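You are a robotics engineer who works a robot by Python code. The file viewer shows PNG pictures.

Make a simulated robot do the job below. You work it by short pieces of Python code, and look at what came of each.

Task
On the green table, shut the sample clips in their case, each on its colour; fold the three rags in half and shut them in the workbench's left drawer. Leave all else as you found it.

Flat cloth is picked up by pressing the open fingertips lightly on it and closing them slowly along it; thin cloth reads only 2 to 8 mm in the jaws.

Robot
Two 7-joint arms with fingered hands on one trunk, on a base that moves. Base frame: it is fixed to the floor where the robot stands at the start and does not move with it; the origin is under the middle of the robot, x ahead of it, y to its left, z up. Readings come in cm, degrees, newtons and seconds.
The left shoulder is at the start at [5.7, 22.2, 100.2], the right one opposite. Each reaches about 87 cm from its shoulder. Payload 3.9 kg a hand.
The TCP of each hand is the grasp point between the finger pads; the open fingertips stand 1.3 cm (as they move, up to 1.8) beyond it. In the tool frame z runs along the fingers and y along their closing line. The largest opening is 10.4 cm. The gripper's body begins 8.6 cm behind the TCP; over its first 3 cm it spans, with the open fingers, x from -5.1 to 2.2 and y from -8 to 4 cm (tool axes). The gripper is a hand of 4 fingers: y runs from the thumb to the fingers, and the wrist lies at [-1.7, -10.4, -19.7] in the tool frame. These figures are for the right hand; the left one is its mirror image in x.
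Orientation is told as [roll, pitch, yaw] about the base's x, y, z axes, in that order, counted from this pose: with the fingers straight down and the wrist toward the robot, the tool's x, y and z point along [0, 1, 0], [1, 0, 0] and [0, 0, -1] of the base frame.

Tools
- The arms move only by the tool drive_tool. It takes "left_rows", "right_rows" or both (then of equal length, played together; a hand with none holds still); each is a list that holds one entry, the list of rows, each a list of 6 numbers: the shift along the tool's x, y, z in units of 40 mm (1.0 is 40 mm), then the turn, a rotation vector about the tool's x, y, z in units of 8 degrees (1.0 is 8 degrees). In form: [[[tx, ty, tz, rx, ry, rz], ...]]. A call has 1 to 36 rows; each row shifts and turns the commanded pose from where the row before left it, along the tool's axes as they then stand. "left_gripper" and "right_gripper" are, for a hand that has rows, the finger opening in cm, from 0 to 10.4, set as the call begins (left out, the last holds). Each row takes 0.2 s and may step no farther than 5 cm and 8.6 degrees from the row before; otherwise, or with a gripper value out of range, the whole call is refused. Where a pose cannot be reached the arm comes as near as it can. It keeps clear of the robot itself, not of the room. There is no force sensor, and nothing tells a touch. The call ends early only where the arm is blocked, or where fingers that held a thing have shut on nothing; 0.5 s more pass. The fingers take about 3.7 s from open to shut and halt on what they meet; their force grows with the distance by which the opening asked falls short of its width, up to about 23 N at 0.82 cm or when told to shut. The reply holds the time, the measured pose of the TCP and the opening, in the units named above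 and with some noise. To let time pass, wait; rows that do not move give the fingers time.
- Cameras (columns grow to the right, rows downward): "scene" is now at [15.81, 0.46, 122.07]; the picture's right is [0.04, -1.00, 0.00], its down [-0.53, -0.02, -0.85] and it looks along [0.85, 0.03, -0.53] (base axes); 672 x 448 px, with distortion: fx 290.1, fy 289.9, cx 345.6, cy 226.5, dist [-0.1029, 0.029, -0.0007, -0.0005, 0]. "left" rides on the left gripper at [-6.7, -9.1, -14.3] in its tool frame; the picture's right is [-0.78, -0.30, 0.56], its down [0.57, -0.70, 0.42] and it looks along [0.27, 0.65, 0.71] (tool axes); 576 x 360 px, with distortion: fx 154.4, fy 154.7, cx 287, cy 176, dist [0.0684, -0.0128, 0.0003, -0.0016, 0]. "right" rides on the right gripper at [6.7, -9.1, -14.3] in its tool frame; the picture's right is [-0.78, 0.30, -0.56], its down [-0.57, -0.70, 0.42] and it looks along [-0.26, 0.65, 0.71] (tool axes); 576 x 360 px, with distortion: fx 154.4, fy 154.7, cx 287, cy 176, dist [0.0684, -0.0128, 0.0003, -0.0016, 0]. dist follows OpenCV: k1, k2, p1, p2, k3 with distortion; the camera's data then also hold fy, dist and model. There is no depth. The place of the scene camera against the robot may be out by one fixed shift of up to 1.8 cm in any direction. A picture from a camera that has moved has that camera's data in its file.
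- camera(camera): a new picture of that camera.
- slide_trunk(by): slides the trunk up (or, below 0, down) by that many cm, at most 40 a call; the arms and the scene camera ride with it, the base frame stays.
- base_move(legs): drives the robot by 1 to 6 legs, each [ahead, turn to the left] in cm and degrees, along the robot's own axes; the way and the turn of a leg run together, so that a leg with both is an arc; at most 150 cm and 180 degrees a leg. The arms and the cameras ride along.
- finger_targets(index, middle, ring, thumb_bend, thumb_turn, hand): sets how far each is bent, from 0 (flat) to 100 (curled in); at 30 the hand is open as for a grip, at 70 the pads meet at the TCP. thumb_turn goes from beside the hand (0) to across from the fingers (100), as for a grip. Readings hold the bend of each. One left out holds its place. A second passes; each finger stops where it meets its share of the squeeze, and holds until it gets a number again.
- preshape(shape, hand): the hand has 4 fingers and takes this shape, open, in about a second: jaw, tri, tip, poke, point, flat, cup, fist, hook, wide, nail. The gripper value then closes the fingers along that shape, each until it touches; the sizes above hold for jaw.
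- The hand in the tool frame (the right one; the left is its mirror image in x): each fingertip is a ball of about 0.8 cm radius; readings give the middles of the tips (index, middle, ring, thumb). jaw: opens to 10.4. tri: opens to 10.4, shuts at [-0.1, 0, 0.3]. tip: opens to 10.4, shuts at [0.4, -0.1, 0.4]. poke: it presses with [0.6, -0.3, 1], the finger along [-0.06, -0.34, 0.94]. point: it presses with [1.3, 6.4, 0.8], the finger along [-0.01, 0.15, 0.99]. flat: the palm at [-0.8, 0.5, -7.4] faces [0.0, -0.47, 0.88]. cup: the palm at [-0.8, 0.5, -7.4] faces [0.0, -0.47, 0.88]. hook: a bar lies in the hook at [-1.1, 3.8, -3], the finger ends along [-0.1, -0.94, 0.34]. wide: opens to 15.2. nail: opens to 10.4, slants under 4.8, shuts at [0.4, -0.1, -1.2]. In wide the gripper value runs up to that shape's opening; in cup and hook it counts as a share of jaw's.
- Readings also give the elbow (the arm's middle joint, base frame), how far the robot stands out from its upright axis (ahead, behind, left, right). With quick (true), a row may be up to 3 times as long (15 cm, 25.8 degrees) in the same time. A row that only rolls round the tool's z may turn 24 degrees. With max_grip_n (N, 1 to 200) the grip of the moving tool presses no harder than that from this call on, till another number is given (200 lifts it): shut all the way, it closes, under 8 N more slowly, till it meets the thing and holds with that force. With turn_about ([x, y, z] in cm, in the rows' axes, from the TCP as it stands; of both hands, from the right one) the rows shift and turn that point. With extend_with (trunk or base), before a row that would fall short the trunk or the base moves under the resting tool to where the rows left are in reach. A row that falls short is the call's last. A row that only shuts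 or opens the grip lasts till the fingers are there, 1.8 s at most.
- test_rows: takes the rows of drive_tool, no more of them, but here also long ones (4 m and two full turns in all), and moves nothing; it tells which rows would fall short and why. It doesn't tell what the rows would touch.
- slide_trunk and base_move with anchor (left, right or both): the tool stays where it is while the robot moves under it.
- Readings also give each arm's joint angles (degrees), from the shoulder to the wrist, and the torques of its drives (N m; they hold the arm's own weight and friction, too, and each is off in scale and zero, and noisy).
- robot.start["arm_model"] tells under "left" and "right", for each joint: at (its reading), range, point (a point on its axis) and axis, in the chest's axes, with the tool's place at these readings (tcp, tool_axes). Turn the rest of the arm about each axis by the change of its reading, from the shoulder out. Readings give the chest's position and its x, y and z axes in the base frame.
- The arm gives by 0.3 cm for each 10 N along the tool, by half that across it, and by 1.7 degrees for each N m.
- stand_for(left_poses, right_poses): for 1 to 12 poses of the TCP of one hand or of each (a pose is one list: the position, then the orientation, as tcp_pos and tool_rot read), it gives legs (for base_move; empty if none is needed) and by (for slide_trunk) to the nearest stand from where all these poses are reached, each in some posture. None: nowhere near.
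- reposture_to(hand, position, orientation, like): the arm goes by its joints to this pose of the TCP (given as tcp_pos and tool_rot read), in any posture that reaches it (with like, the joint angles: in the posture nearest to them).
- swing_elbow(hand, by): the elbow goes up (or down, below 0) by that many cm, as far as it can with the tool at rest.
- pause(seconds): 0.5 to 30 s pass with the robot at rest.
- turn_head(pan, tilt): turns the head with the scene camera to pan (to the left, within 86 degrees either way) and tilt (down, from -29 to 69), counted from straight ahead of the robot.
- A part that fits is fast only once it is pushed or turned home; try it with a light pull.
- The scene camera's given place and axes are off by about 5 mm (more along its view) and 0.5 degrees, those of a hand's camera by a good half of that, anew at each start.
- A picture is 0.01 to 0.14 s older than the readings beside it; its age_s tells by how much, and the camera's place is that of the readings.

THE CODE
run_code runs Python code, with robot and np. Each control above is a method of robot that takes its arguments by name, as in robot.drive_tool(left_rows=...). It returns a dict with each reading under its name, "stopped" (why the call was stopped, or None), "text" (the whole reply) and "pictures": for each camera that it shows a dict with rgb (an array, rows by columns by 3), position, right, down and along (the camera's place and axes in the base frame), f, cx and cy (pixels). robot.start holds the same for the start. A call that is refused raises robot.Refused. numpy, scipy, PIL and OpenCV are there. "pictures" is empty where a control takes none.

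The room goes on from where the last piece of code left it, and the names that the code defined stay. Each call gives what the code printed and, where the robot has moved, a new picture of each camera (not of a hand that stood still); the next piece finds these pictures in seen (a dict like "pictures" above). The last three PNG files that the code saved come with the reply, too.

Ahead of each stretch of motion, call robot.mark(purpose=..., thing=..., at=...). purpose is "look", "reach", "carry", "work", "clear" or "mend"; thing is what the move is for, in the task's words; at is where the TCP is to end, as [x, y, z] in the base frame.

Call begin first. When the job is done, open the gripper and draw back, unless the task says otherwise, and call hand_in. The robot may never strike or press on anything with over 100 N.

Request:
begin()

```text
The code runs in /workdir/runs/start0.
t: 0.0
left_tcp_pos: [40.33, 45.42, 89.62]
left_tool_rot: [0.1, -0.5, -0.1]
left_grip_width: 10.37
left_shape: jaw
left_bend: [30.0, 30.0, 30.0, 30.0, 98.0]
left_fingertips: [[-1.25, 5.89, 0.27], [1.15, 6.02, 0.37], [3.48, 6.02, -0.02], [-0.04, -6.0, 0.14]]
left_joint angles: [-38.9, 70.7, 56.5, 134.2, 81.6, -76.3, 19.6]
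left_joint torques: [2.99, 6.6, 7.7, 1.41, -1.11, 0.69, 0.13]
left_elbow: [-2.61, 49.6, 95.23]
right_tcp_pos: [60.28, 5.6, 91.78]
right_tool_rot: [0.3, -0.4, 0.3]
right_grip_width: 10.37
right_shape: jaw
right_bend: [30.0, 30.0, 30.0, 30.0, 98.0]
right_fingertips: [[1.17, 5.91, 0.29], [-1.11, 5.96, 0.38], [-3.45, 5.87, -0.04], [0.04, -6.06, 0.1]]
right_joint angles: [96.4, 38.2, -67.6, 80.6, -112.6, 82.4, -117.1]
right_joint torques: [14.95, 8.2, 10.17, -2.17, -0.12, -0.64, -0.17]
right_elbow: [36.69, -27.79, 108.21]
trunk travel left (down, up): [-45.0, 49.0]
robot x, y, heading: [0.16, 0.14, 0.2]
stands out: [68.0, 24.0, 56.0, 35.0]
chest position: [0.01, 0.01, 99.71]
chest axes: [[1.0, 0.0, -0.0001], [0.0, 1.0, -0.0002], [0.0001, 0.0002, 1.0]]
head pan, tilt: [2.4, 31.8]
at 0 s; pictures: scene, right, left
```

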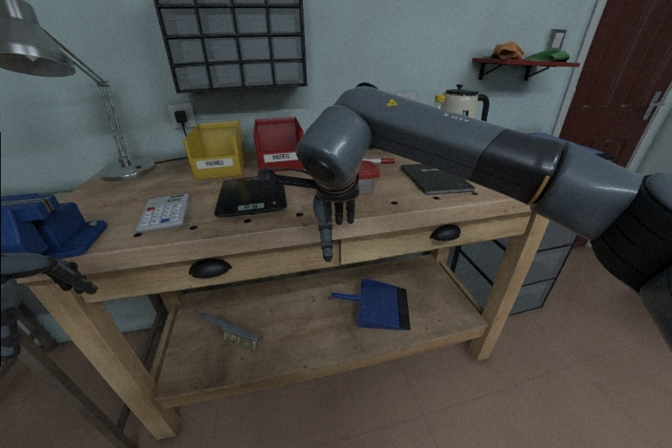

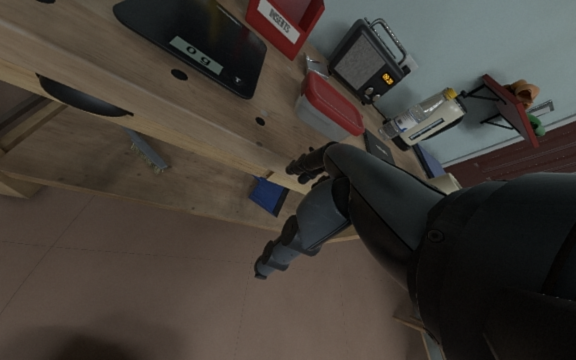

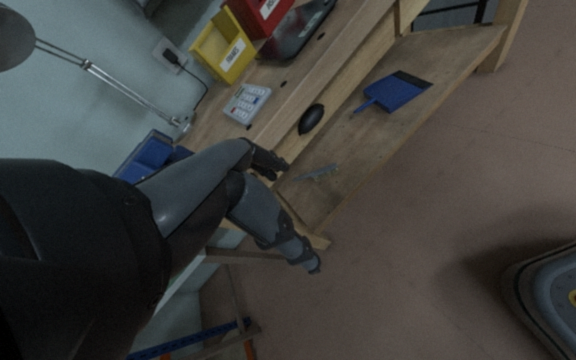

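```python
print(robot.start.keys())
print(robot.start['arm_model'])
print({k:(v if k!='rgb' else v.shape) for k,v in robot.start['pictures']['scene'].items()})
print([m for m in dir(robot) if not m.startswith('_')])
from PIL import Image
def save(p,name,scale=2):
    im=Image.fromarray(p['rgb']); im=im.resize((im.width*scale,im.height*scale),Image.LANCZOS); im.save(name)
P0=robot.start['pictures']
save(P0['scene'],'s0.png')
```

```text
dict_keys(['stopped', 'text', 't', 'left_tcp_pos', 'left_tool_rot', 'left_grip_width', 'left_shape', 'left_bend', 'left_fingertips', 'left_joint angles', 'left_joint torques', 'left_elbow', 'right_tcp_pos', 'right_tool_rot', 'right_grip_width', 'right_shape', 'right_bend', 'right_fingertips', 'right_joint angles', 'right_joint torques', 'right_elbow', 'trunk travel left (down, up)', 'robot x, y, heading', 'stands out', 'chest position', 'chest axes', 'head pan, tilt', 'pictures', 'arm_model'])
{'left': {'at': [-38.86, 70.67, 56.54, 134.16, 81.64, -76.33, 19.59], 'range': [[-66.0, 170.0], [-23.0, 147.0], [-147.0, 147.0], [2.0, 144.0], [-164.0, 164.0], [-115.0, 115.0], [-172.0, 172.0]], 'point': [[6.99, 15.34, 0.01], [5.7, 22.16, 0.45], [2.46, 30.0, -1.33], [-2.57, 49.57, -4.55], [7.89, 48.81, -0.31], [29.69, 47.02, 9.52], [33.04, 47.03, 5.15]], 'axis': [[0.0, -0.9553, -0.2957], [0.7788, 0.1855, -0.5992], [0.3734, -0.9047, 0.2052], [0.3718, -0.0567, -0.9266], [-0.8698, 0.3274, -0.369], [-0.2668, -0.9414, -0.2063], [-0.6088, -0.0013, 0.7933]], 'slides': [False, False, False, False, False, False, False], 'tcp': [40.3, 45.38, -10.05], 'tool_axes': [[0.0009, 1.0, 0.0023], [1.0, -0.0009, 0.0088], [0.0088, 0.0023, -1.0]]}, 'right': {'at': [96.39, 38.15, -67.57, 80.64, -112.64, 82.45, -117.07], 'range': [[-66.0, 170.0], [-23.0, 147.0], [-147.0, 147.0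], [2.0, 144.0], [-164.0, 164.0], [-115.0, 115.0], [-172.0, 172.0]], 'point': [[6.99, -15.37, 0.01], [9.03, -21.65, 2.19], [17.08, -24.35, 3.96], [36.71, -27.82, 8.54], [44.03, -19.55, 10.97], [49.7, 3.74, 11.69], [53.04, 3.78, 7.32]], 'axis': [[0.0, -0.9554, 0.2954], [0.1114, -0.2935, -0.9494], [0.928, -0.3111, 0.2051], [-0.2386, -0.0735, 0.9683], [0.4334, 0.8843, 0.1739], [-0.7102, 0.4539, -0.5381], [0.607, 0.0075, -0.7947]], 'slides': [False, False, False, False, False, False, False], 'tcp': [60.26, 5.58, -7.89], 'tool_axes': [[-0.0056, 1.0, 0.0051], [1.0, 0.0056, 0.0065], [0.0065, 0.0052, -1.0]]}}
{'position': array([ 15.81,   0.46, 122.07]), 'right': array([ 4.120e-02, -9.992e-01,  2.000e-04]), 'down': array([-0.5267, -0.0218, -0.8498]), 'along': array([ 0.8491,  0.0349, -0.5271]), 'f': 290.1, 'cx': 345.6, 'cy': 226.5, 'fy': 289.9, 'dist': array([-0.1029,  0.029 , -0.0007, -0.0005,  0.    ]), 'model': 'radial', 'age_s': 0.037, 'rgb': (448, 672, 3)}
['Refused', 'start']
at 0 s; pictures: s0.png
```

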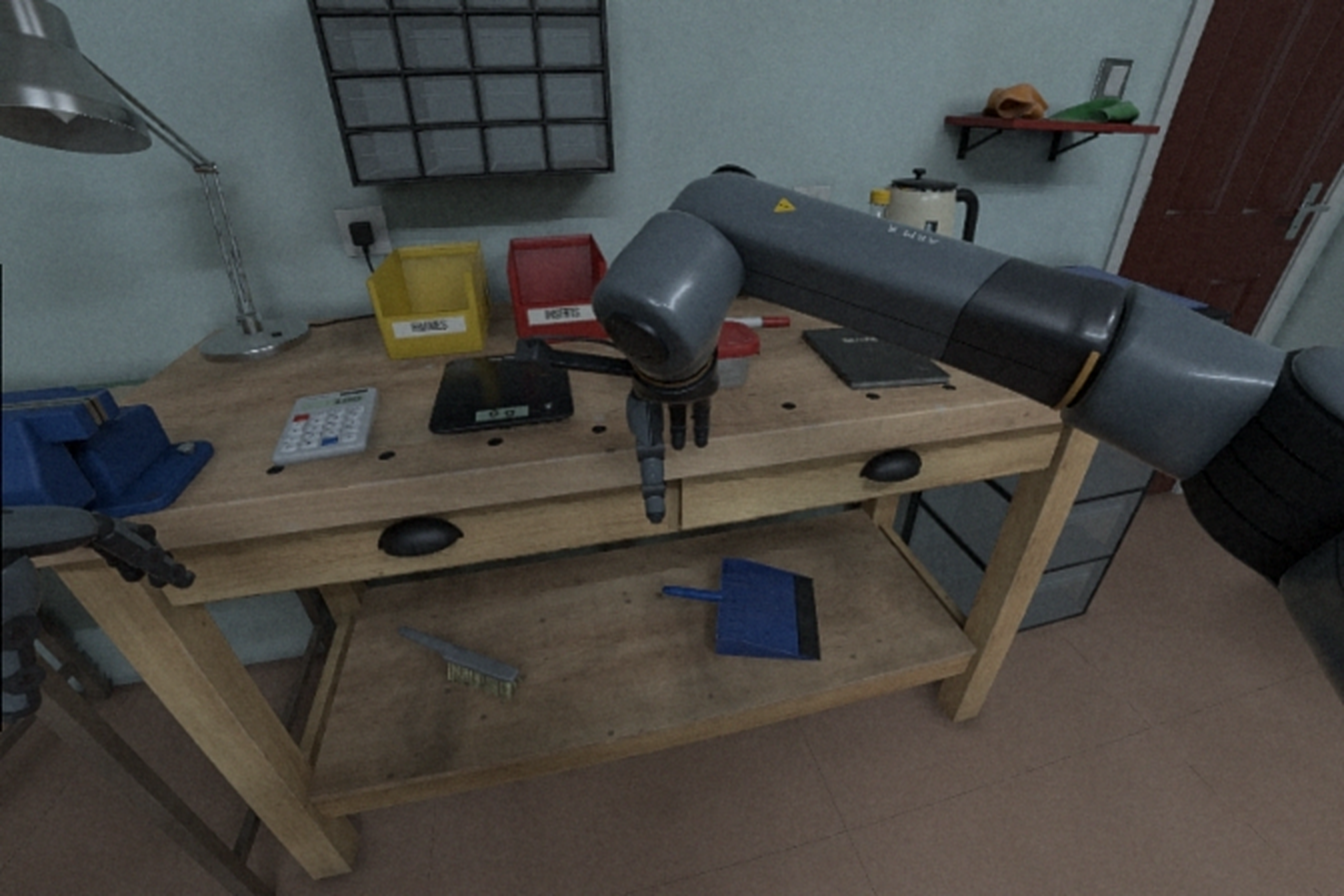

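```python
robot.mark(purpose="look", thing="green table", at=[40.3,45.4,89.6])
r=robot.turn_head(pan=75,tilt=28)
print(r['text']); print(r['pictures'].keys())
PL=r['pictures']['scene']
save(PL,'s1.png')
```

```text
t: 1.9
left_tcp_pos: [40.33, 45.42, 89.62]
left_tool_rot: [0.1, -0.5, -0.1]
left_grip_width: 10.37
left_shape: jaw
left_bend: [30.0, 30.0, 30.0, 30.0, 98.0]
left_fingertips: [[-1.25, 5.89, 0.27], [1.15, 6.02, 0.37], [3.48, 6.02, -0.02], [-0.04, -6.0, 0.14]]
left_joint angles: [-38.9, 70.7, 56.5, 134.2, 81.6, -76.3, 19.6]
left_joint torques: [3.06, 6.35, 7.99, 1.25, -1.1, 0.66, 0.09]
left_elbow: [-2.61, 49.6, 95.23]
right_tcp_pos: [60.28, 5.6, 91.78]
right_tool_rot: [0.3, -0.4, 0.3]
right_grip_width: 10.37
right_shape: jaw
right_bend: [30.0, 30.0, 30.0, 30.0, 98.0]
right_fingertips: [[1.17, 5.91, 0.29], [-1.11, 5.96, 0.38], [-3.45, 5.87, -0.04], [0.04, -6.06, 0.1]]
right_joint angles: [96.4, 38.2, -67.6, 80.6, -112.6, 82.4, -117.1]
right_joint torques: [14.99, 8.06, 10.28, -1.94, -0.09, -0.64, -0.17]
right_elbow: [36.69, -27.79, 108.21]
trunk travel left (down, up): [-45.0, 49.0]
robot x, y, heading: [0.16, 0.14, 0.2]
stands out: [68.0, 24.0, 56.0, 35.0]
chest position: [-0.0, 0.01, 99.71]
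chest axes: [[1.0, 0.0, -0.0001], [0.0, 1.0, -0.0002], [0.0001, 0.0002, 1.0]]
head pan, tilt: [75.0, 27.9]
dict_keys([])
Traceback (most recent call last):
  File "code2", line 5, in <module>
    PL=r['pictures']['scene']
       ~~~~~~~~~~~~~^^^^^^^^^
KeyError: 'scene'
at 2 s; pictures: scene
```

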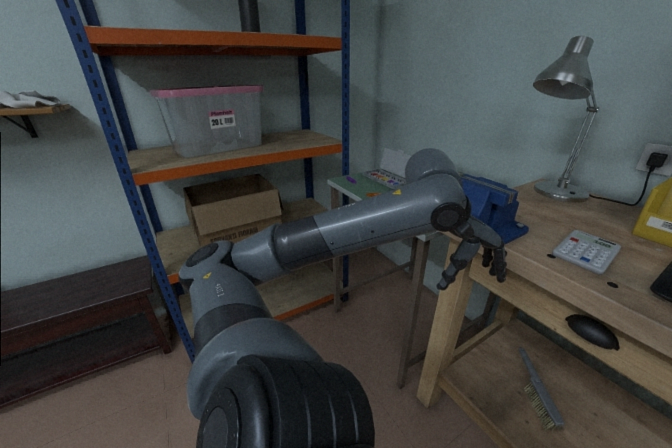

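```python
PL=seen['scene']
save(PL,'s1.png')
def crop(p,box,name,scale=5):
    im=Image.fromarray(p['rgb']).crop(box); im=im.resize((im.width*scale,im.height*scale),Image.BICUBIC); im.save(name)
crop(PL,(300,120,540,300),'c1.png',5)
print({k:v for k,v in PL.items() if k!='rgb'})
```

```text
{'position': array([  7.88,  10.67, 122.81]), 'right': array([ 9.657e-01, -2.596e-01, -1.000e-04]), 'down': array([-0.1217, -0.4525, -0.8834]), 'along': array([ 0.2293,  0.8531, -0.4686]), 'f': 290.1, 'cx': 345.6, 'cy': 226.5, 'fy': 289.9, 'dist': array([-0.1029,  0.029 , -0.0007, -0.0005,  0.    ]), 'model': 'radial', 'age_s': 0.029}
at 2 s; pictures: s1.png, c1.png
```

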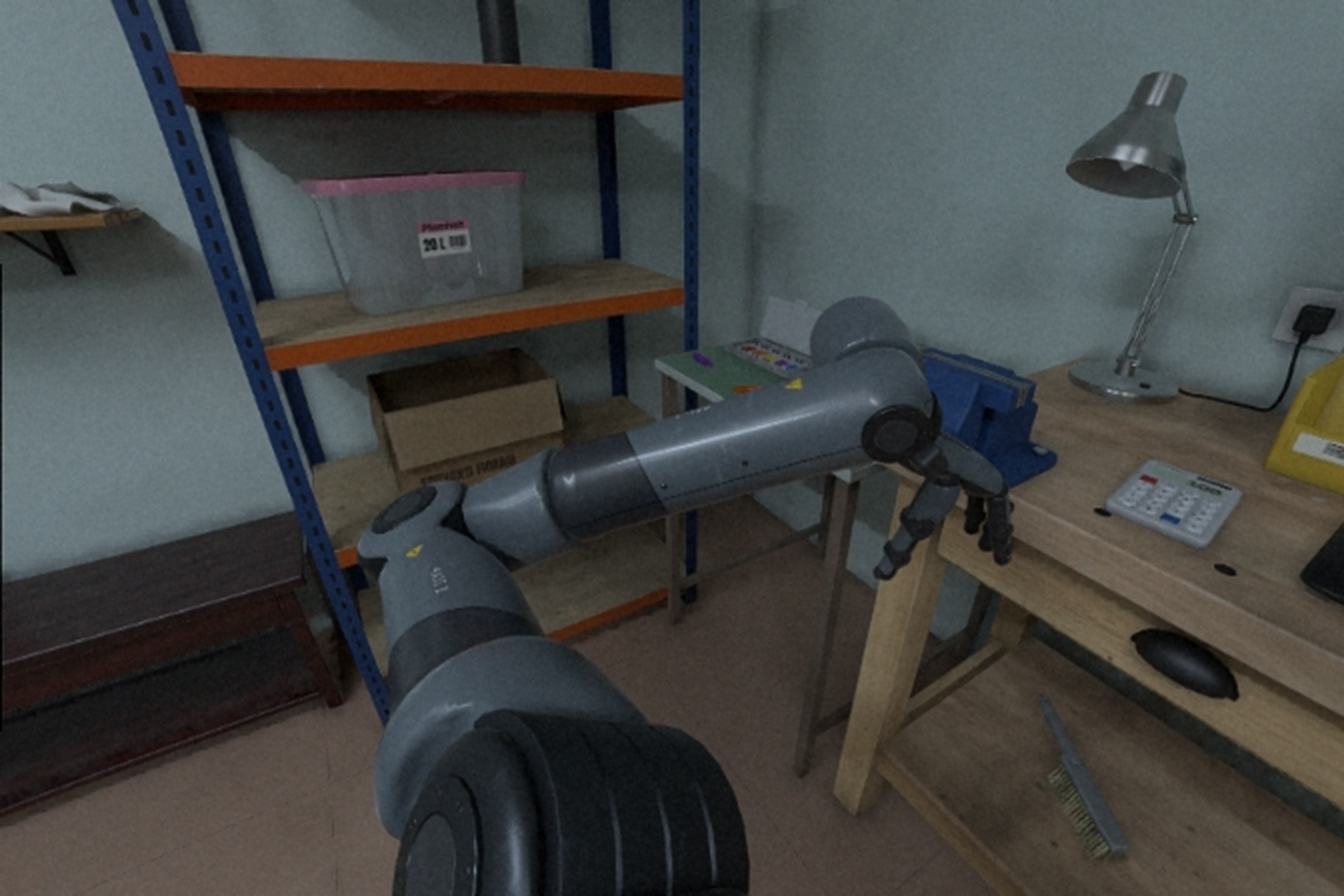

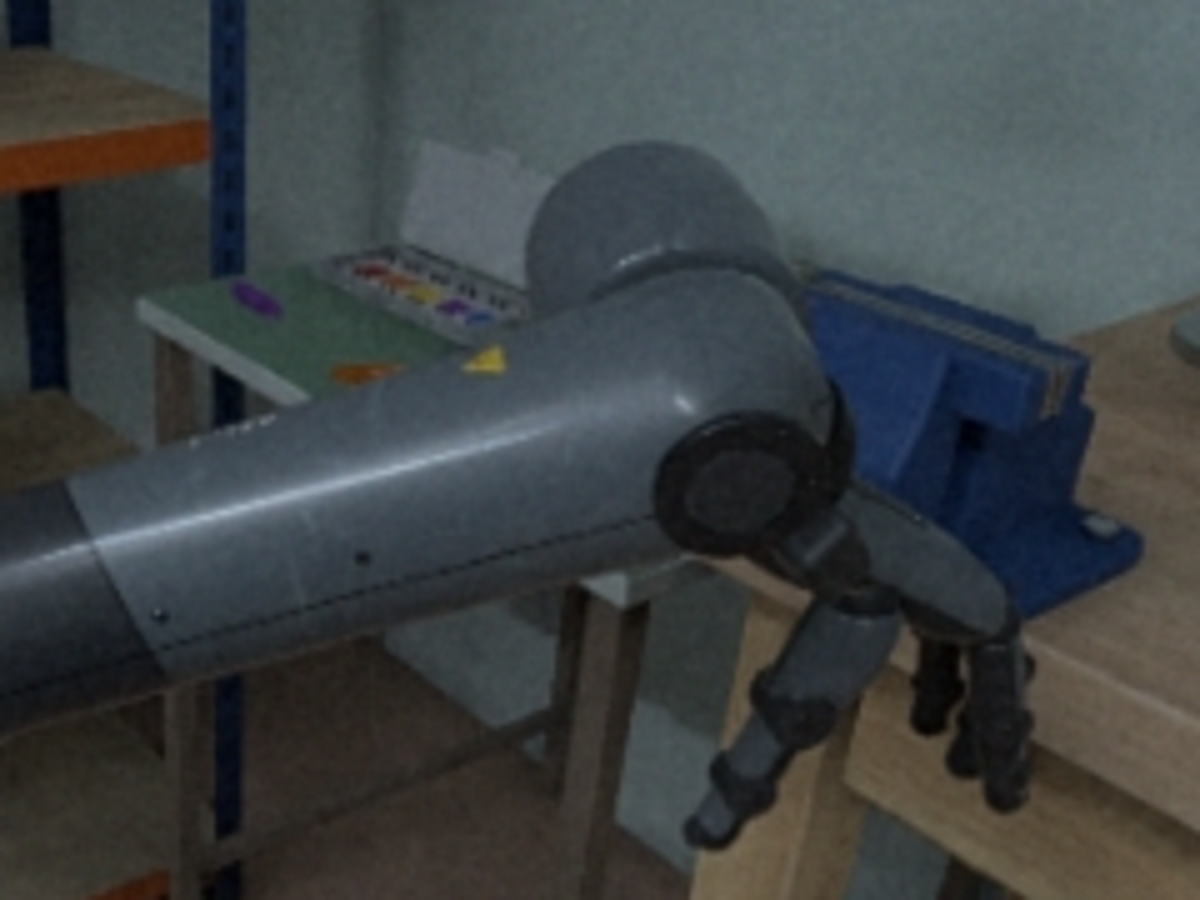

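```python
robot.mark(purpose="look", thing="three rags", at=[40.3,45.4,89.6])
r=robot.turn_head(pan=-80,tilt=25)
PR=robot.camera(camera='scene')['pictures']['scene']
save(PR,'s2.png')
```

```text
at 5 s; pictures: scene, s2.png
```

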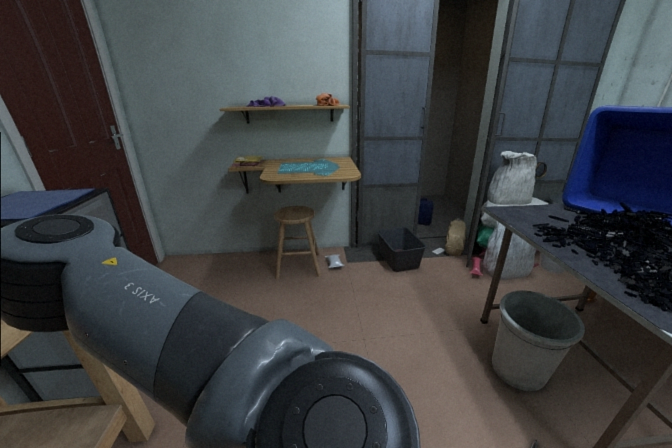

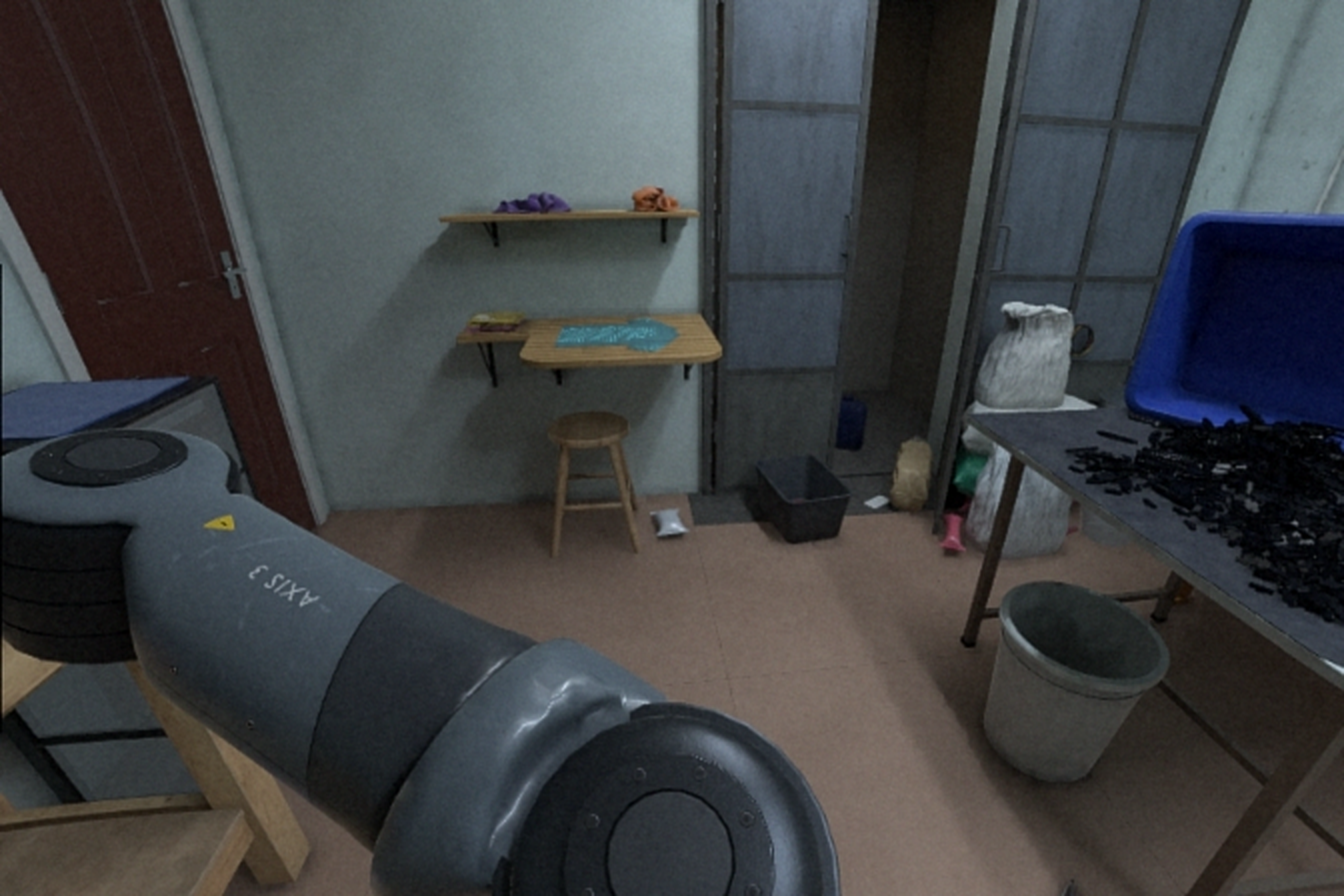

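```python
import cv2
from scipy.spatial.transform import Rotation as Rot
np.set_printoptions(precision=2,suppress=True,linewidth=150)
def KD(p):
    K=np.array([[p['f'],0,p['cx']],[0,p.get('fy',p['f']),p['cy']],[0,0,1.]]); return K,np.array(p['dist'],float)
def RC(p): return np.array([p['right'],p['down'],p['along']],float)
def ray(p,u,v):
    K,D=KD(p)
    x=cv2.undistortPointsIter(np.array([[[u,v]]],float),K,D,None,None,(cv2.TERM_CRITERIA_COUNT|cv2.TERM_CRITERIA_EPS,100,1e-9))[0,0]
    d=RC(p).T@np.array([x[0],x[1],1]); return np.array(p['position'],float),d/np.linalg.norm(d)
def onz(p,u,v,z):
    o,d=ray(p,u,v); return o+d*(z-o[2])/d[2]
def proj(p,X):
    X=np.atleast_2d(np.array(X,float)); K,D=KD(p)
    c=(X-np.array(p['position']))@RC(p).T
    uv,_=cv2.projectPoints(c,np.zeros(3),np.zeros(3),K,D); return uv[:,0,:]
def tri(obs):
    A=np.zeros((3,3));b=np.zeros(3);rs=[]
    for p,u,v in obs:
        o,d=ray(p,u,v);M=np.eye(3)-np.outer(d,d);A+=M;b+=M@o;rs.append((o,d))
    X=np.linalg.solve(A,b); return X,[round(float(np.linalg.norm(np.cross(X-o,d))),2) for o,d in rs]
S0=P0['scene']
print('floor pts, PL')
for n,(u,v) in dict(bench_leg_FL=(858,812),green_leg_FR=(802,776),green_leg_FL=(674,622),green_leg_BL=(818,546),shelf_postR=(690,603),shelf_postL=(385,722),lowbench=(335,705),lowbench2=(0,818)).items():
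    print(n,onz(PL,u/2,v/2,0))
print('S0')
for n,(u,v) in dict(bench_leg_FL=(315,880),bench_leg_FLb=(355,868),bench_leg_FR=(955,722),bench_leg_FRb=(978,714)).items():
    print(n,onz(S0,u/2,v/2,0))
print('PR')
for n,(u,v) in dict(bench_leg=(305,872),tbl_leg=(968,645),bin=(1050,780),stool=(556,556),stool2=(637,552),wall=(330,512),wall2=(690,495)).items():
    print(n,onz(PR,u/2,v/2,0))
print(tri([(S0,420/2,537/2),(PL,1185/2,663/2)]))
print(tri([(S0,275/2,469/2),(PL,1102/2,511/2),(P0['left'],248,127)]))
print(tri([(S0,387/2,455/2),(PL,1226/2,570/2),(P0['left'],283,83)]))
print(tri([(S0,495/2,441/2),(P0['right'],179,74)]))
print(tri([(S0,599/2,429/2),(P0['right'],260,121)]))
```

```text
floor pts, PL
bench_leg_FL [59.9  67.31  0.  ]
green_leg_FR [51.83 78.43  0.  ]
green_leg_FL [ 35.63 133.34   0.  ]
green_leg_BL [ 92.71 155.81  -0.  ]
shelf_postR [ 42.25 139.95  -0.  ]
shelf_postL [-41.95 116.69   0.  ]
lowbench [-55.68 124.89   0.  ]
lowbench2 [-118.82  110.72   -0.  ]
S0
bench_leg_FL [56.02 73.3   0.  ]
bench_leg_FLb [58.66 66.68  0.  ]
bench_leg_FR [ 95.54 -58.08  -0.  ]
bench_leg_FRb [ 97.66 -64.36   0.  ]
PR
bench_leg [ 95.16 -58.47   0.  ]
tbl_leg [ -52.4  -151.36    0.  ]
bin [ -61.42 -107.1     0.  ]
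stool [  86.33 -174.37    0.  ]
stool2 [  57.78 -182.35    0.  ]
wall [ 194.05 -185.25    0.  ]
wall2 [  46.18 -228.24    0.  ]
(array([65.3 , 34.06, 79.05]), [0.03, 0.03])
(array([65.11, 48.5 , 88.32]), [0.24, 0.37, 0.17])
(array([68.37, 36.66, 88.46]), [0.26, 0.36, 0.19])
(array([68.07, 23.84, 90.68]), [0.12, 0.12])
(array([74.51, 14.04, 88.37]), [0.4, 0.4])
at 5 s; pictures: none, as the robot has not moved
```

```python
TH=np.radians(16.7)
Rroom=np.array([[np.cos(TH),np.sin(TH),0],[-np.sin(TH),np.cos(TH),0],[0,0,1]])
def room(X): return Rroom@np.array(X,float)
def unroom(U): return Rroom.T@np.array(U,float)
for z in (70,72,74,76,78,80):
    print(z, room(onz(PL,300+137/5,120+298/5,z)), room(onz(PL,300+622/5,120+580/5,z)))
print('vise', room(tri([(S0,212/2,447/2),(PL,1054/2,457/2)])[0]))
for n,(u,v) in dict(edge1=(150,517),edge2=(600,462),edge3=(1050,408),back1=(205,335),).items():
    print(n, room(onz(S0,u/2,v/2,88.3)))
save(P0['left'],'l0.png',2); save(P0['right'],'r0.png',2)
print(robot.test_rows(left_rows=[[[-6,-1,0,0,0,0]]])['text'])
```

```text
70 [ 83.88 145.78  70.  ] [83.75 70.96 70.  ]
72 [ 81.1  140.56  72.  ] [80.98 68.57 72.  ]
74 [ 78.33 135.34  74.  ] [78.21 66.19 74.  ]
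76 [ 75.55 130.12  76.  ] [75.44 63.8  76.  ]
78 [ 72.78 124.9   78.  ] [72.67 61.41 78.  ]
80 [ 70.01 119.68  80.  ] [69.9  59.03 80.  ]
vise [80.86 36.   89.77]
edge1 [69.55 37.8  88.3 ]
edge2 [68.67 -7.59 88.3 ]
edge3 [ 67.19 -66.29  88.3 ]
back1 [129.17  57.9   88.3 ]
left hand would fall short: row 1 (row 1: joint 4 at its end (1 is at the shoulder); short by 18.1 cm and 0.0 degrees; another posture of the arm reaches the last pose; with extend_with the robot looks for a place from which the rows are in reach)
left fingertips at the last pose, as now bent (base frame): [[42.2, 20.2, 89.3], [42.3, 22.5, 89.2], [42.3, 24.9, 89.6], [30.3, 21.4, 89.4]]
at 5 s; pictures: scene, l0.png, r0.png
```

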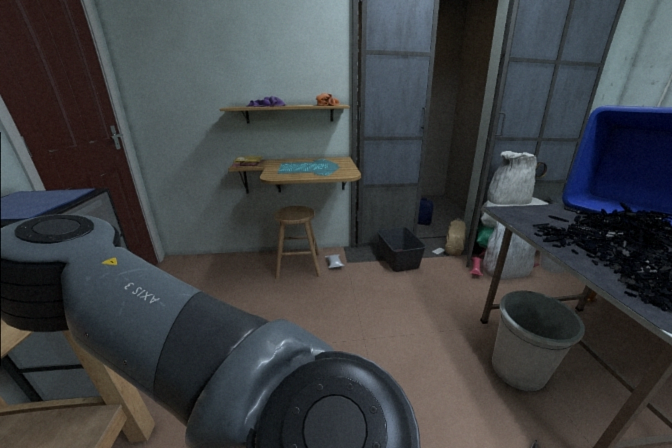

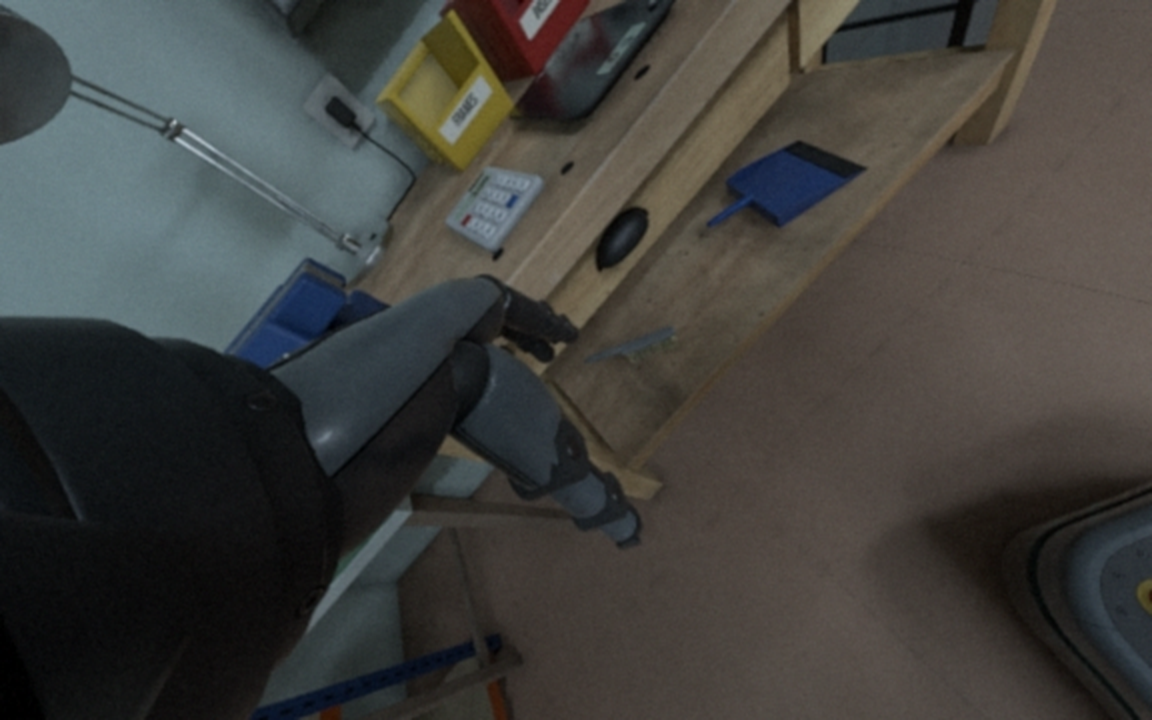

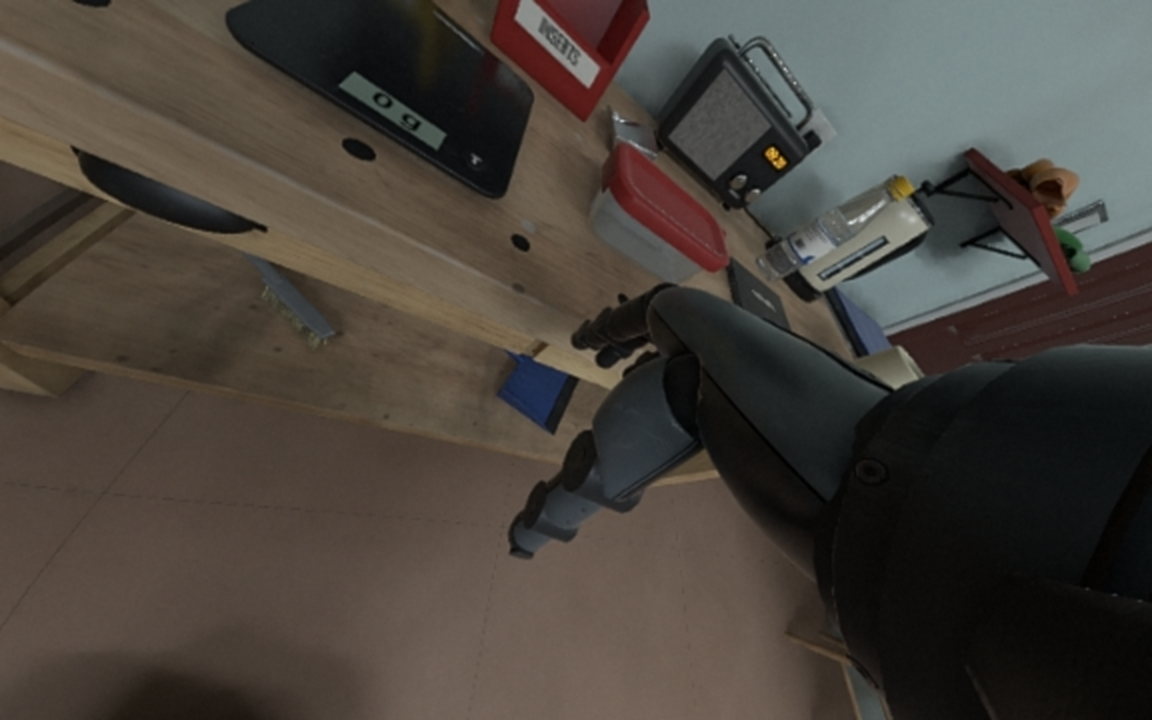

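```python
from scipy.optimize import least_squares
AM=robot.start['arm_model']
R0=np.array([[0,1,0],[1,0,0],[0,0,-1.]]).T
def RR(rpy): return Rot.from_euler('xyz',rpy,degrees=True).as_matrix()@R0
def rpy(R): return Rot.from_matrix(R@R0.T).as_euler('xyz',degrees=True)
def fk(h,q):
    m=AM[h]; R=np.eye(3); t=np.zeros(3); pts=[]
    for i in range(7):
        a=np.array(m['axis'][i]);a=a/np.linalg.norm(a);p=np.array(m['point'][i])
        pts.append(R@p+t)
        Ri=Rot.from_rotvec(a*np.radians(q[i]-m['at'][i])).as_matrix()
        t=R@(p-Ri@p)+t; R=R@Ri
    T=np.array(m['tool_axes']).T
    return R@np.array(m['tcp'])+t, R@T, np.array(pts)
def ik(h,p,R,q0,w=0.01,elb=None,we=0.05):
    rg=np.array(AM[h]['range']); q0=np.clip(np.array(q0,float),rg[:,0]+1.1,rg[:,1]-1.1)
    def f(q):
        t,Rq,pts=fk(h,q)
        e=[t-p,Rot.from_matrix(Rq@R.T).as_rotvec()*30,w*(q-q0)*0.3]
        if elb is not None: e.append(we*(pts[3]-elb))
        return np.concatenate(e)
    s=least_squares(f,q0,bounds=(rg[:,0]+1,rg[:,1]-1))
    return s.x, np.linalg.norm(s.fun[:6])
def sols(h,p,R,n=40,seed=0):
    rg=np.array(AM[h]['range']); rs=np.random.RandomState(seed); out=[]
    for i in range(n):
        q0=rg[:,0]+(rg[:,1]-rg[:,0])*rs.rand(7)
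        q,e=ik(h,np.array(p,float),R,q0,w=0.001)
        if e<0.1: out.append(q)
    return out
def margin(h,q):
    rg=np.array(AM[h]['range']); return np.minimum(q-rg[:,0],rg[:,1]-q).min()
for h,p in (('left',[42,20,-5]),('left',[42,20,-20]),('left',[50,15,-20]),('right',[42,-20,-5])):
    print(h,p)
    ss=sols(h,p,RR([0,0,0]),30)
    ss.sort(key=lambda q:fk(h,q)[2][3][2])
    for q in ss: print('  ',q.round(0),'elbow',fk(h,q)[2][3].round(0),'m',round(margin(h,q)))
```

```text
left [42, 20, -5]
   [  36.   61.    7.  131. -113.  114. -137.] elbow [23. 46. -8.] m 1
   [  36.   61.    7.  131. -113.  114. -137.] elbow [23. 46. -8.] m 1
   [  45.  103.  -15.  131.  -88.   78. -129.] elbow [13. 50.  9.] m 13
   [  72.  108.  -43.  132.  -86.   73. -129.] elbow [11. 49. 11.] m 12
   [  77.  108.  -48.  133.  -86.   73. -129.] elbow [11. 49. 12.] m 11
   [  90.  108.  -62.  133.  -86.   72. -129.] elbow [11. 49. 12.] m 11
   [  23.  131.   -0.  130.  -70.   54. -135.] elbow [ 6. 44. 19.] m 14
left [42, 20, -20]
   [   4.  -20.  -12.  143.  -26. -110.   -9.] elbow [ 12.  12. -27.] m 1
   [   4.  -20.  -12.  143.  -26. -110.   -9.] elbow [ 12.  12. -27.] m 1
   [   4.  -20.  -12.  143.  -26. -110.   -9.] elbow [ 12.  12. -27.] m 1
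   [   4.  -20.  -12.  143.  -26. -110.   -9.] elbow [ 12.  12. -27.] m 1
   [   4.  -20.  -12.  143.  -26. -110.   -9.] elbow [ 12.  12. -27.] m 1
   [   4.  -20.  -12.  143.  -26. -110.   -9.] elbow [ 12.  12. -27.] m 1
   [   4.  -20.  -12.  143.  -26. -110.   -9.] elbow [ 12.  12. -27.] m 1
   [   4.  -22.  -11.  143.  -27. -109.  -11.] elbow [ 12.  11. -26.] m 1
   [   6.   44.    7.  141. -140.  101. -150.] elbow [ 13.  42. -20.] m 3
   [   6.   50.    6.  140. -136.   98. -145.] elbow [ 13.  44. -18.] m 4
   [  33.   98.  -28.  139. -113.   65. -117.] elbow [14. 50.  5.] m 5
   [  62.  103.  -59.  140. -113.   60. -114.] elbow [14. 50.  9.] m 4
   [  62.  103.  -59.  140. -113.   60. -114.] elbow [14. 50.  9.] m 4
   [  75.  103.  -73.  141. -113.   59. -113.] elbow [14. 49. 10.] m 3
   [ -12.  146.   12.  135.  -97.   29. -102.] elbow [13. 38. 23.] m 1
left [50, 15, -20]
   [  16.   -6.  -15.  128.  -14. -108.   11.] elbow [ 17.  18. -27.] m 7
   [ 14. -21.  11. 134. 163. 105. 161.] elbow [ 16.  12. -26.] m 1
   [ 14. -22.  11. 134. 162. 105. 160.] elbow [ 16.  12. -26.] m 1
   [  15.  -21.  -10.  126.  -26. -104.   -1.] elbow [ 16.  11. -25.] m 2
   [  15.  -22.   -9.  126.  -27. -104.   -2.] elbow [ 16.  11. -25.] m 1
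   [  15.  -22.   -9.  126.  -27. -104.   -2.] elbow [ 16.  11. -25.] m 1
   [  19.   23.  -23.  133.   10. -107.   37.] elbow [ 20.  32. -25.] m 8
   [  23.   40.  -28.  136.   24. -102.   52.] elbow [ 21.  39. -20.] m 8
   [  23.   38.   -8.  126. -148.  102. -148.] elbow [ 21.  39. -20.] m 13
   [  25.   43.  -10.  125. -144.   99. -143.] elbow [ 22.  41. -18.] m 16
   [ 27.  51. -32. 137.  31. -96.  60.] elbow [ 21.  43. -16.] m 7
   [ 30.  57. -36. 138.  34. -93.  65.] elbow [ 22.  44. -13.] m 6
   [ 54.  78. -60. 141.  45. -76.  81.] elbow [23. 47. -0.] m 3
   [  55.   76.  -47.  124. -121.   75. -119.] elbow [24. 47.  0.] m 20
   [ 55.  79. -62. 141.  45. -75.  81.] elbow [23. 47.  0.] m 3
   [ 55.  79. -62. 141.  45. -75.  81.] elbow [23. 47.  0.] m 3
   [  58.   77.  -50.  124. -120.   74. -118.] elbow [24. 47.  1.] m 20
   [  75.   82.  -70.  124. -117.   67. -113.] elbow [24. 46.  6.] m 20
   [  77.   82.  -72.  124. -116.   66. -112.] elbow [24. 46.  7.] m 20
   [  94.   82.  -91.  124. -114.   60. -109.] elbow [24. 45. 10.] m 20
   [-65. 137.  58. 134.  54. -52.  94.] elbow [21. 43. 14.] m 1
   [-42. 146.  35. 135.  56. -40. 103.] elbow [20. 39. 19.] m 1
right [42, -20, -5]
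   [  36.   61.    7.  131. -113.  114. -137.] elbow [ 23. -46.  -8.] m 1
   [  36.   61.    7.  131. -113.  114. -137.] elbow [ 23. -46.  -8.] m 1
   [  45.  103.  -15.  131.  -88.   78. -129.] elbow [ 13. -50.   9.] m 13
   [  72.  108.  -43.  132.  -86.   73. -129.] elbow [ 11. -49.  11.] m 12
   [  77.  108.  -49.  133.  -86.   73. -129.] elbow [ 11. -49.  11.] m 11
   [  90.  108.  -63.  133.  -86.   73. -129.] elbow [ 11. -49.  12.] m 11
   [  23.  131.   -0.  130.  -70.   54. -135.] elbow [  6. -44.  19.] m 14
at 5 s; pictures: none, as the robot has not moved
```

```python
X,e=tri([(S0,62/2,118/2),(PL,1122/2,172/2)]); print('lamp bulb',room(X),e)
X,e=tri([(S0,205/2,167/2),(PL,1184/2,217/2),(P0['left'],172/2,128/2)]); print('lamp joint',room(X),e)
X,e=tri([(S0,252/2,335/2),(PL,1126/2,377/2)]); print('lamp base',room(X),e)
X,e=tri([(S0,107/2,394/2),(PL,1033/2,383/2)]); print('vise jaw',room(X),e)
X,e=tri([(S0,188/2,448/2),(PL,1038/2,450/2)]); print('vise bolt',room(X),e)
def onplane(p,u,v,n,c):
    o,d=ray(p,u,v); n=np.array(n,float); return o+d*(c-n@o)/(n@d)
vdir=unroom([0,1,0]); udir=unroom([1,0,0])
for n,(u,v) in dict(sh1L=(270,350),sh1R=(685,292),sh2L=(172,55),sh2R=(685,75),sh0=(340,552),postLtop=(130,0),postRtop=(692,0),box=(400,485),boxflap=(380,390)).items():
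    print(n,room(onplane(PL,u/2,v/2,vdir,122.5)))
for n,(u,v) in dict(drawL_bl=(178,603),drawL_br=(678,532),drawL_tr=(678,482),drawR_br=(1048,468),hL=(380,543),hR=(463,534),htop=(420,518),hbot=(420,556)).items():
    print(n,room(onplane(S0,u/2,v/2,udir,73)))
```

```text
lamp bulb [ 96.03  44.08 122.43] [0.23, 0.23]
lamp joint [124.12  45.42 116.21] [0.28, 0.4, 0.65]
lamp base [109.76  40.8   93.42] [0.11, 0.11]
vise jaw [ 71.46  36.69 101.11] [0.22, 0.22]
vise bolt [79.1  37.39 90.75] [0.05, 0.05]
sh1L [ -2.43 122.5   94.51]
sh1R [ 79.82 122.5   93.59]
sh2L [ -2.79 122.5  137.07]
sh2R [ 80.06 122.5  137.44]
sh0 [ -2.31 122.5   51.95]
postLtop [ -5.07 122.5  142.78]
postRtop [ 81.72 122.5  150.59]
box [ 12.12 122.5   63.36]
boxflap [ 13.01 122.5   83.81]
drawL_bl [73.   43.11 73.89]
drawL_br [ 73.   -17.08  73.17]
drawL_tr [ 73.   -17.18  81.14]
drawR_br [ 73.   -77.39  73.3 ]
hL [73.   18.65 78.47]
hR [73.    9.19 78.04]
htop [73.   13.4  81.23]
hbot [73.   14.77 75.68]
at 5 s; pictures: none, as the robot has not moved
```

```python
from scipy.spatial.transform import Slerp
ST={}
def upd(r):
    for k,v in r.items():
        if k not in('pictures','text'): ST[k]=v
    return r
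upd(robot.start); upd(r)
def pose(h): return np.array(ST[h+'_tcp_pos'],float), RR(ST[h+'_tool_rot'])
def dense(p0,Ra,wps,blend):
    # wps: list of (p,R); polyline with rounded corners
    Ps=[np.array(p0,float)]+[np.array(w[0],float) for w in wps]; Rs=[Ra]
    for w in wps: Rs.append(Rs[-1] if w[1] is None else w[1])
    return Ps,Rs
def mkposes(p0,Ra,wps,step=3.5,ang=7.0,n=None,ease=True):
    Ps,Rs=dense(p0,Ra,wps,0)
    steps=[w[2] if len(w)>2 else step for w in wps]
    c=[max(np.linalg.norm(Ps[i+1]-Ps[i])/steps[i],np.degrees(Rot.from_matrix(Rs[i].T@Rs[i+1]).magnitude())/ang,1e-3) for i in range(len(wps))]
    ns=[max(1,int(np.ceil(x-1e-6))) for x in c]
    if n is not None and n>sum(ns):
        while sum(ns)<n:
            j=int(np.argmax([c[i]/ns[i] for i in range(len(c))])); ns[j]+=1
    out=[]
    for i,k in enumerate(ns):
        sl=Slerp([0,1],Rot.from_matrix([Rs[i],Rs[i+1]]))
        for j in range(1,k+1):
            s=j/k; out.append((Ps[i]+(Ps[i+1]-Ps[i])*s, sl(s).as_matrix()))
    return out
def torows(p0,Ra,poses):
    rows=[];p,R=np.array(p0,float),Ra
    for q,Q in poses:
        rows.append(list(np.round(np.concatenate([R.T@(q-p)/4,np.degrees(Rot.from_matrix(R.T@Q).as_rotvec())/8]),5).tolist())); p,R=q,Q
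    return rows
CMD={}
def cur(h): return CMD[h] if h in CMD else pose(h)
def plan(left=None,right=None,step=3.5,ang=7.0,n=None):
    W={k:v for k,v in (('left',left),('right',right)) if v is not None}
    N=max([len(mkposes(*cur(h),w,step,ang)) for h,w in W.items()]+[n or 0])
    return {h:mkposes(*cur(h),w,step,ang,N) for h,w in W.items()}
def brief(r,hs=('left','right')):
    print('t',r.get('t'),'stopped:',r.get('stopped'))
    for h in hs: print(' ',h,ST[h+'_tcp_pos'],ST[h+'_tool_rot'],'grip',ST[h+'_grip_width'],'q',ST[h+'_joint angles'],'elb',ST[h+'_elbow'])
    print('  base',ST['robot x, y, heading'],'chest',ST['chest position'],'out',ST['stands out'])
def test(left=None,right=None,**k):
    pl=plan(left,right,**k)
    t=robot.test_rows(**{h+'_rows':[torows(*cur(h),ps)] for h,ps in pl.items()})['text']; print(len(list(pl.values())[0]),'rows:',t)
def runposes(pl,lg=None,rg=None,quiet=False,**kw):
    N=len(list(pl.values())[0]); i=0
    while i<N:
        a={h+'_rows':[torows(*cur(h),ps[i:i+36])] for h,ps in pl.items()}
        if i==0:
            if lg is not None: a['left_gripper']=lg
            if rg is not None: a['right_gripper']=rg
        r=upd(robot.drive_tool(**a,**kw))
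        for h,ps in pl.items(): CMD[h]=ps[i:i+36][-1]
        if r['stopped'] or 'short' in r['text']:
            print(r['text'][:600]); CMD.clear(); break
        i+=36
    if not quiet: brief(r,tuple(pl))
    return r
def go(left=None,right=None,lg=None,rg=None,step=3.5,ang=7.0,n=None,quiet=False,**kw):
    return runposes(plan(left,right,step,ang,n),lg,rg,quiet,**kw)
test(left=[([50,27,93],RR([0,-15,-10]))],right=[([48,-22,93],RR([0,-15,10]))])
```

```text
9 rows: every row is in reach
left fingertips at the last pose, as now bent (base frame): [[55.5, 24.8, 94.2], [56.0, 27.1, 94.2], [56.3, 29.4, 94.5], [44.3, 28.0, 91.3]]
right fingertips at the last pose, as now bent (base frame): [[53.5, -19.8, 94.3], [54.0, -22.1, 94.2], [54.2, -24.5, 94.6], [42.3, -23.0, 91.4]]
at 5 s; pictures: scene
```

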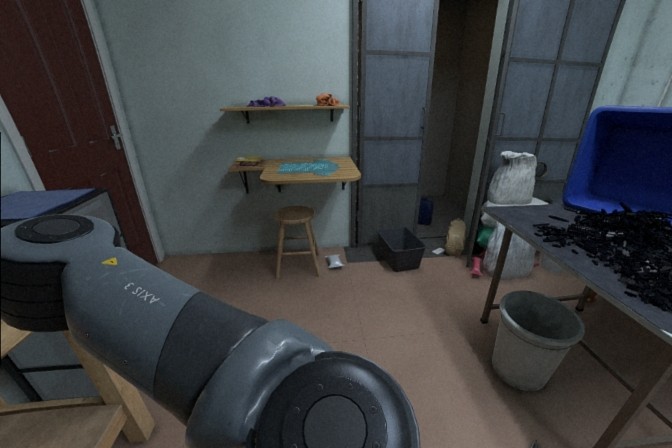

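```python
robot.mark(purpose="reach", thing="sample clips", at=[50,27,108])
upd(robot.slide_trunk(by=15)); CMD.clear()
go(left=[([49,27,108],RR([0,-15,-10]))],right=[([48,-22,108],RR([0,-15,10]))])
upd(robot.turn_head(pan=55,tilt=35))
def cam(c='scene'): return robot.camera(camera=c)['pictures'][c]
PA=cam(); save(PA,'s3.png')
```

```text
t 9.5 stopped: None
  left [48.91, 26.94, 108.06] [-0.1, -14.9, -9.7] grip 10.37 q [-26.9, 93.8, 38.0, 143.3, 66.0, -54.3, 49.8] elb [5.91, 51.11, 118.21]
  right [48.02, -22.09, 108.21] [-0.1, -15.3, 10.1] grip 10.37 q [74.1, 115.8, -58.9, 132.7, -94.4, 44.6, -140.0] elb [7.72, -49.01, 126.61]
  base [0.16, 0.14, 0.2] chest [-0.02, -0.02, 114.72] out [56.0, 24.0, 58.0, 57.0]
at 12 s; pictures: scene, right, left, s3.png
```

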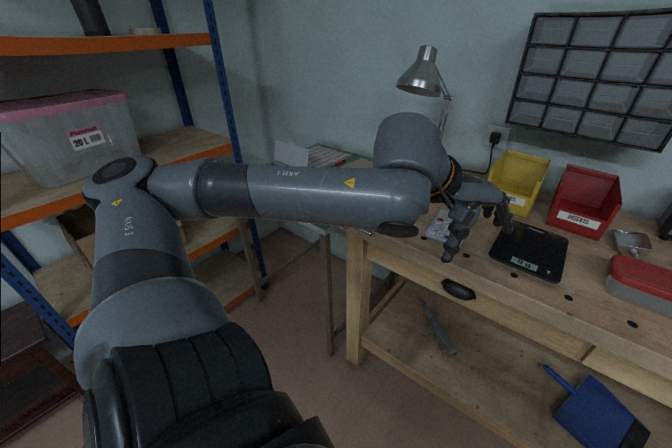

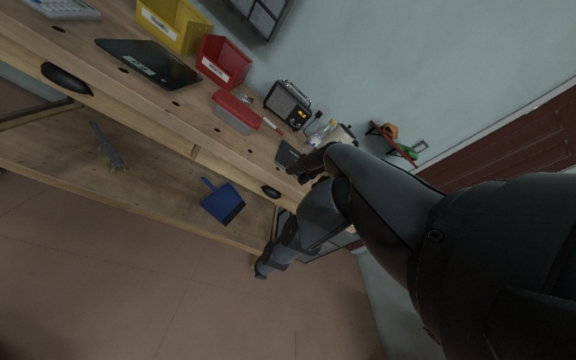

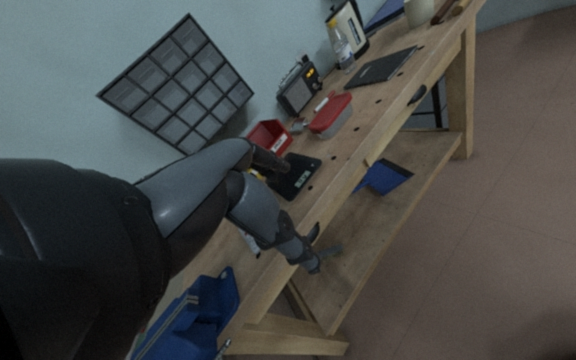

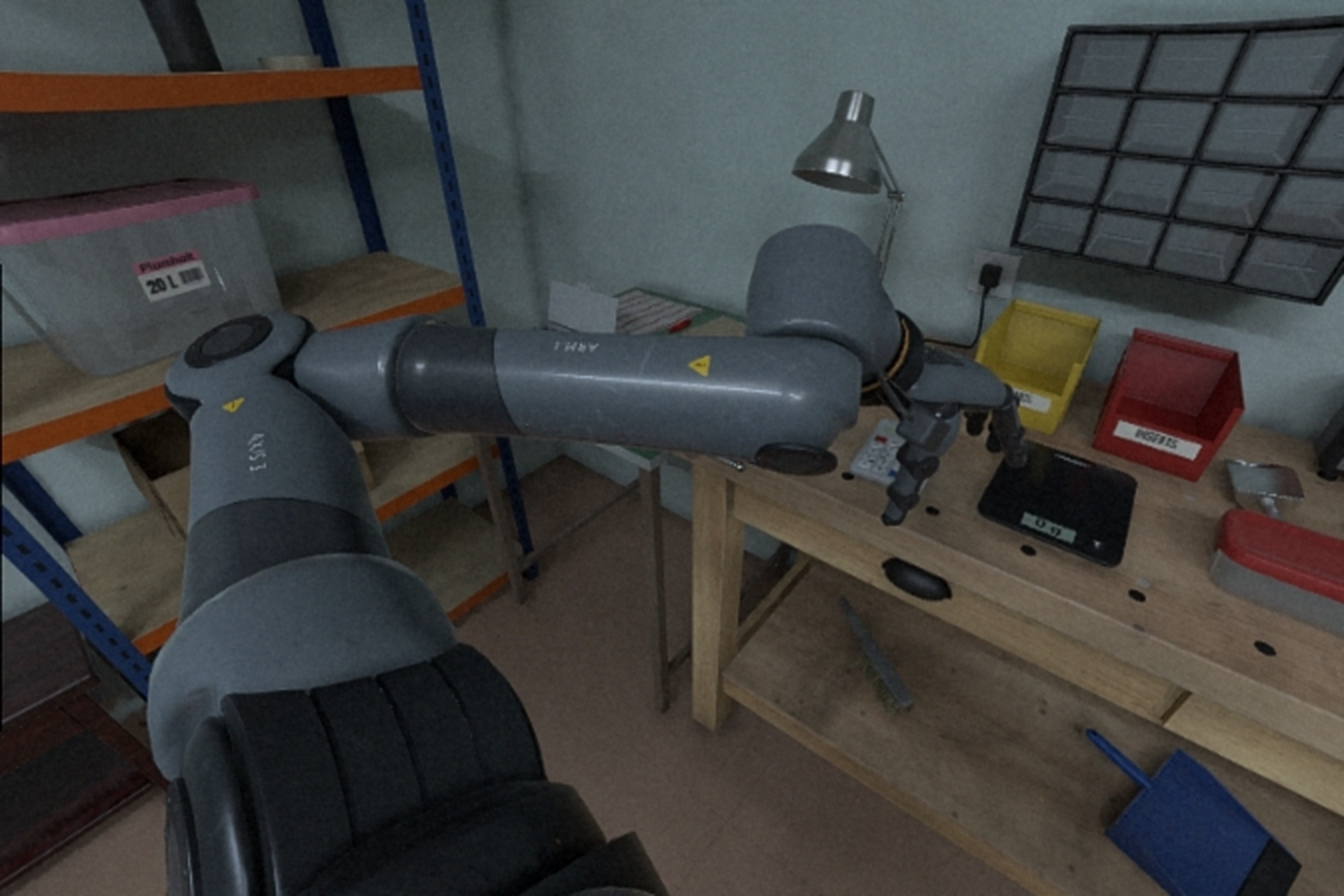

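```python
robot.mark(purpose="reach", thing="sample clips", at=[30,108,108])
r=upd(robot.base_move(legs=[[0,106.5],[22,0],[36*np.radians(65),-65]])); CMD.clear(); brief(r)
upd(robot.turn_head(pan=0,tilt=42))
PB=cam(); save(PB,'s4.png')
print(room(ST['chest position']))
```

```text
t 21.7 stopped: None
  left [23.29, 110.93, 108.11] [-0.2, -14.9, 31.0] grip 10.37 q [-26.7, 93.4, 38.0, 143.1, 66.6, -54.2, 48.7] elb [-25.01, 100.7, 118.0]
  right [54.87, 73.44, 108.19] [-0.1, -15.3, 51.3] grip 10.37 q [74.0, 115.7, -58.7, 132.8, -94.6, 44.7, -139.7] elb [42.29, 26.59, 126.59]
  base [4.86, 58.01, 41.2] chest [4.24, 58.36, 114.73] out [56.0, 24.0, 58.0, 57.0]
[ 20.86  54.68 114.73]
at 23 s; pictures: scene, right, left, s4.png
```

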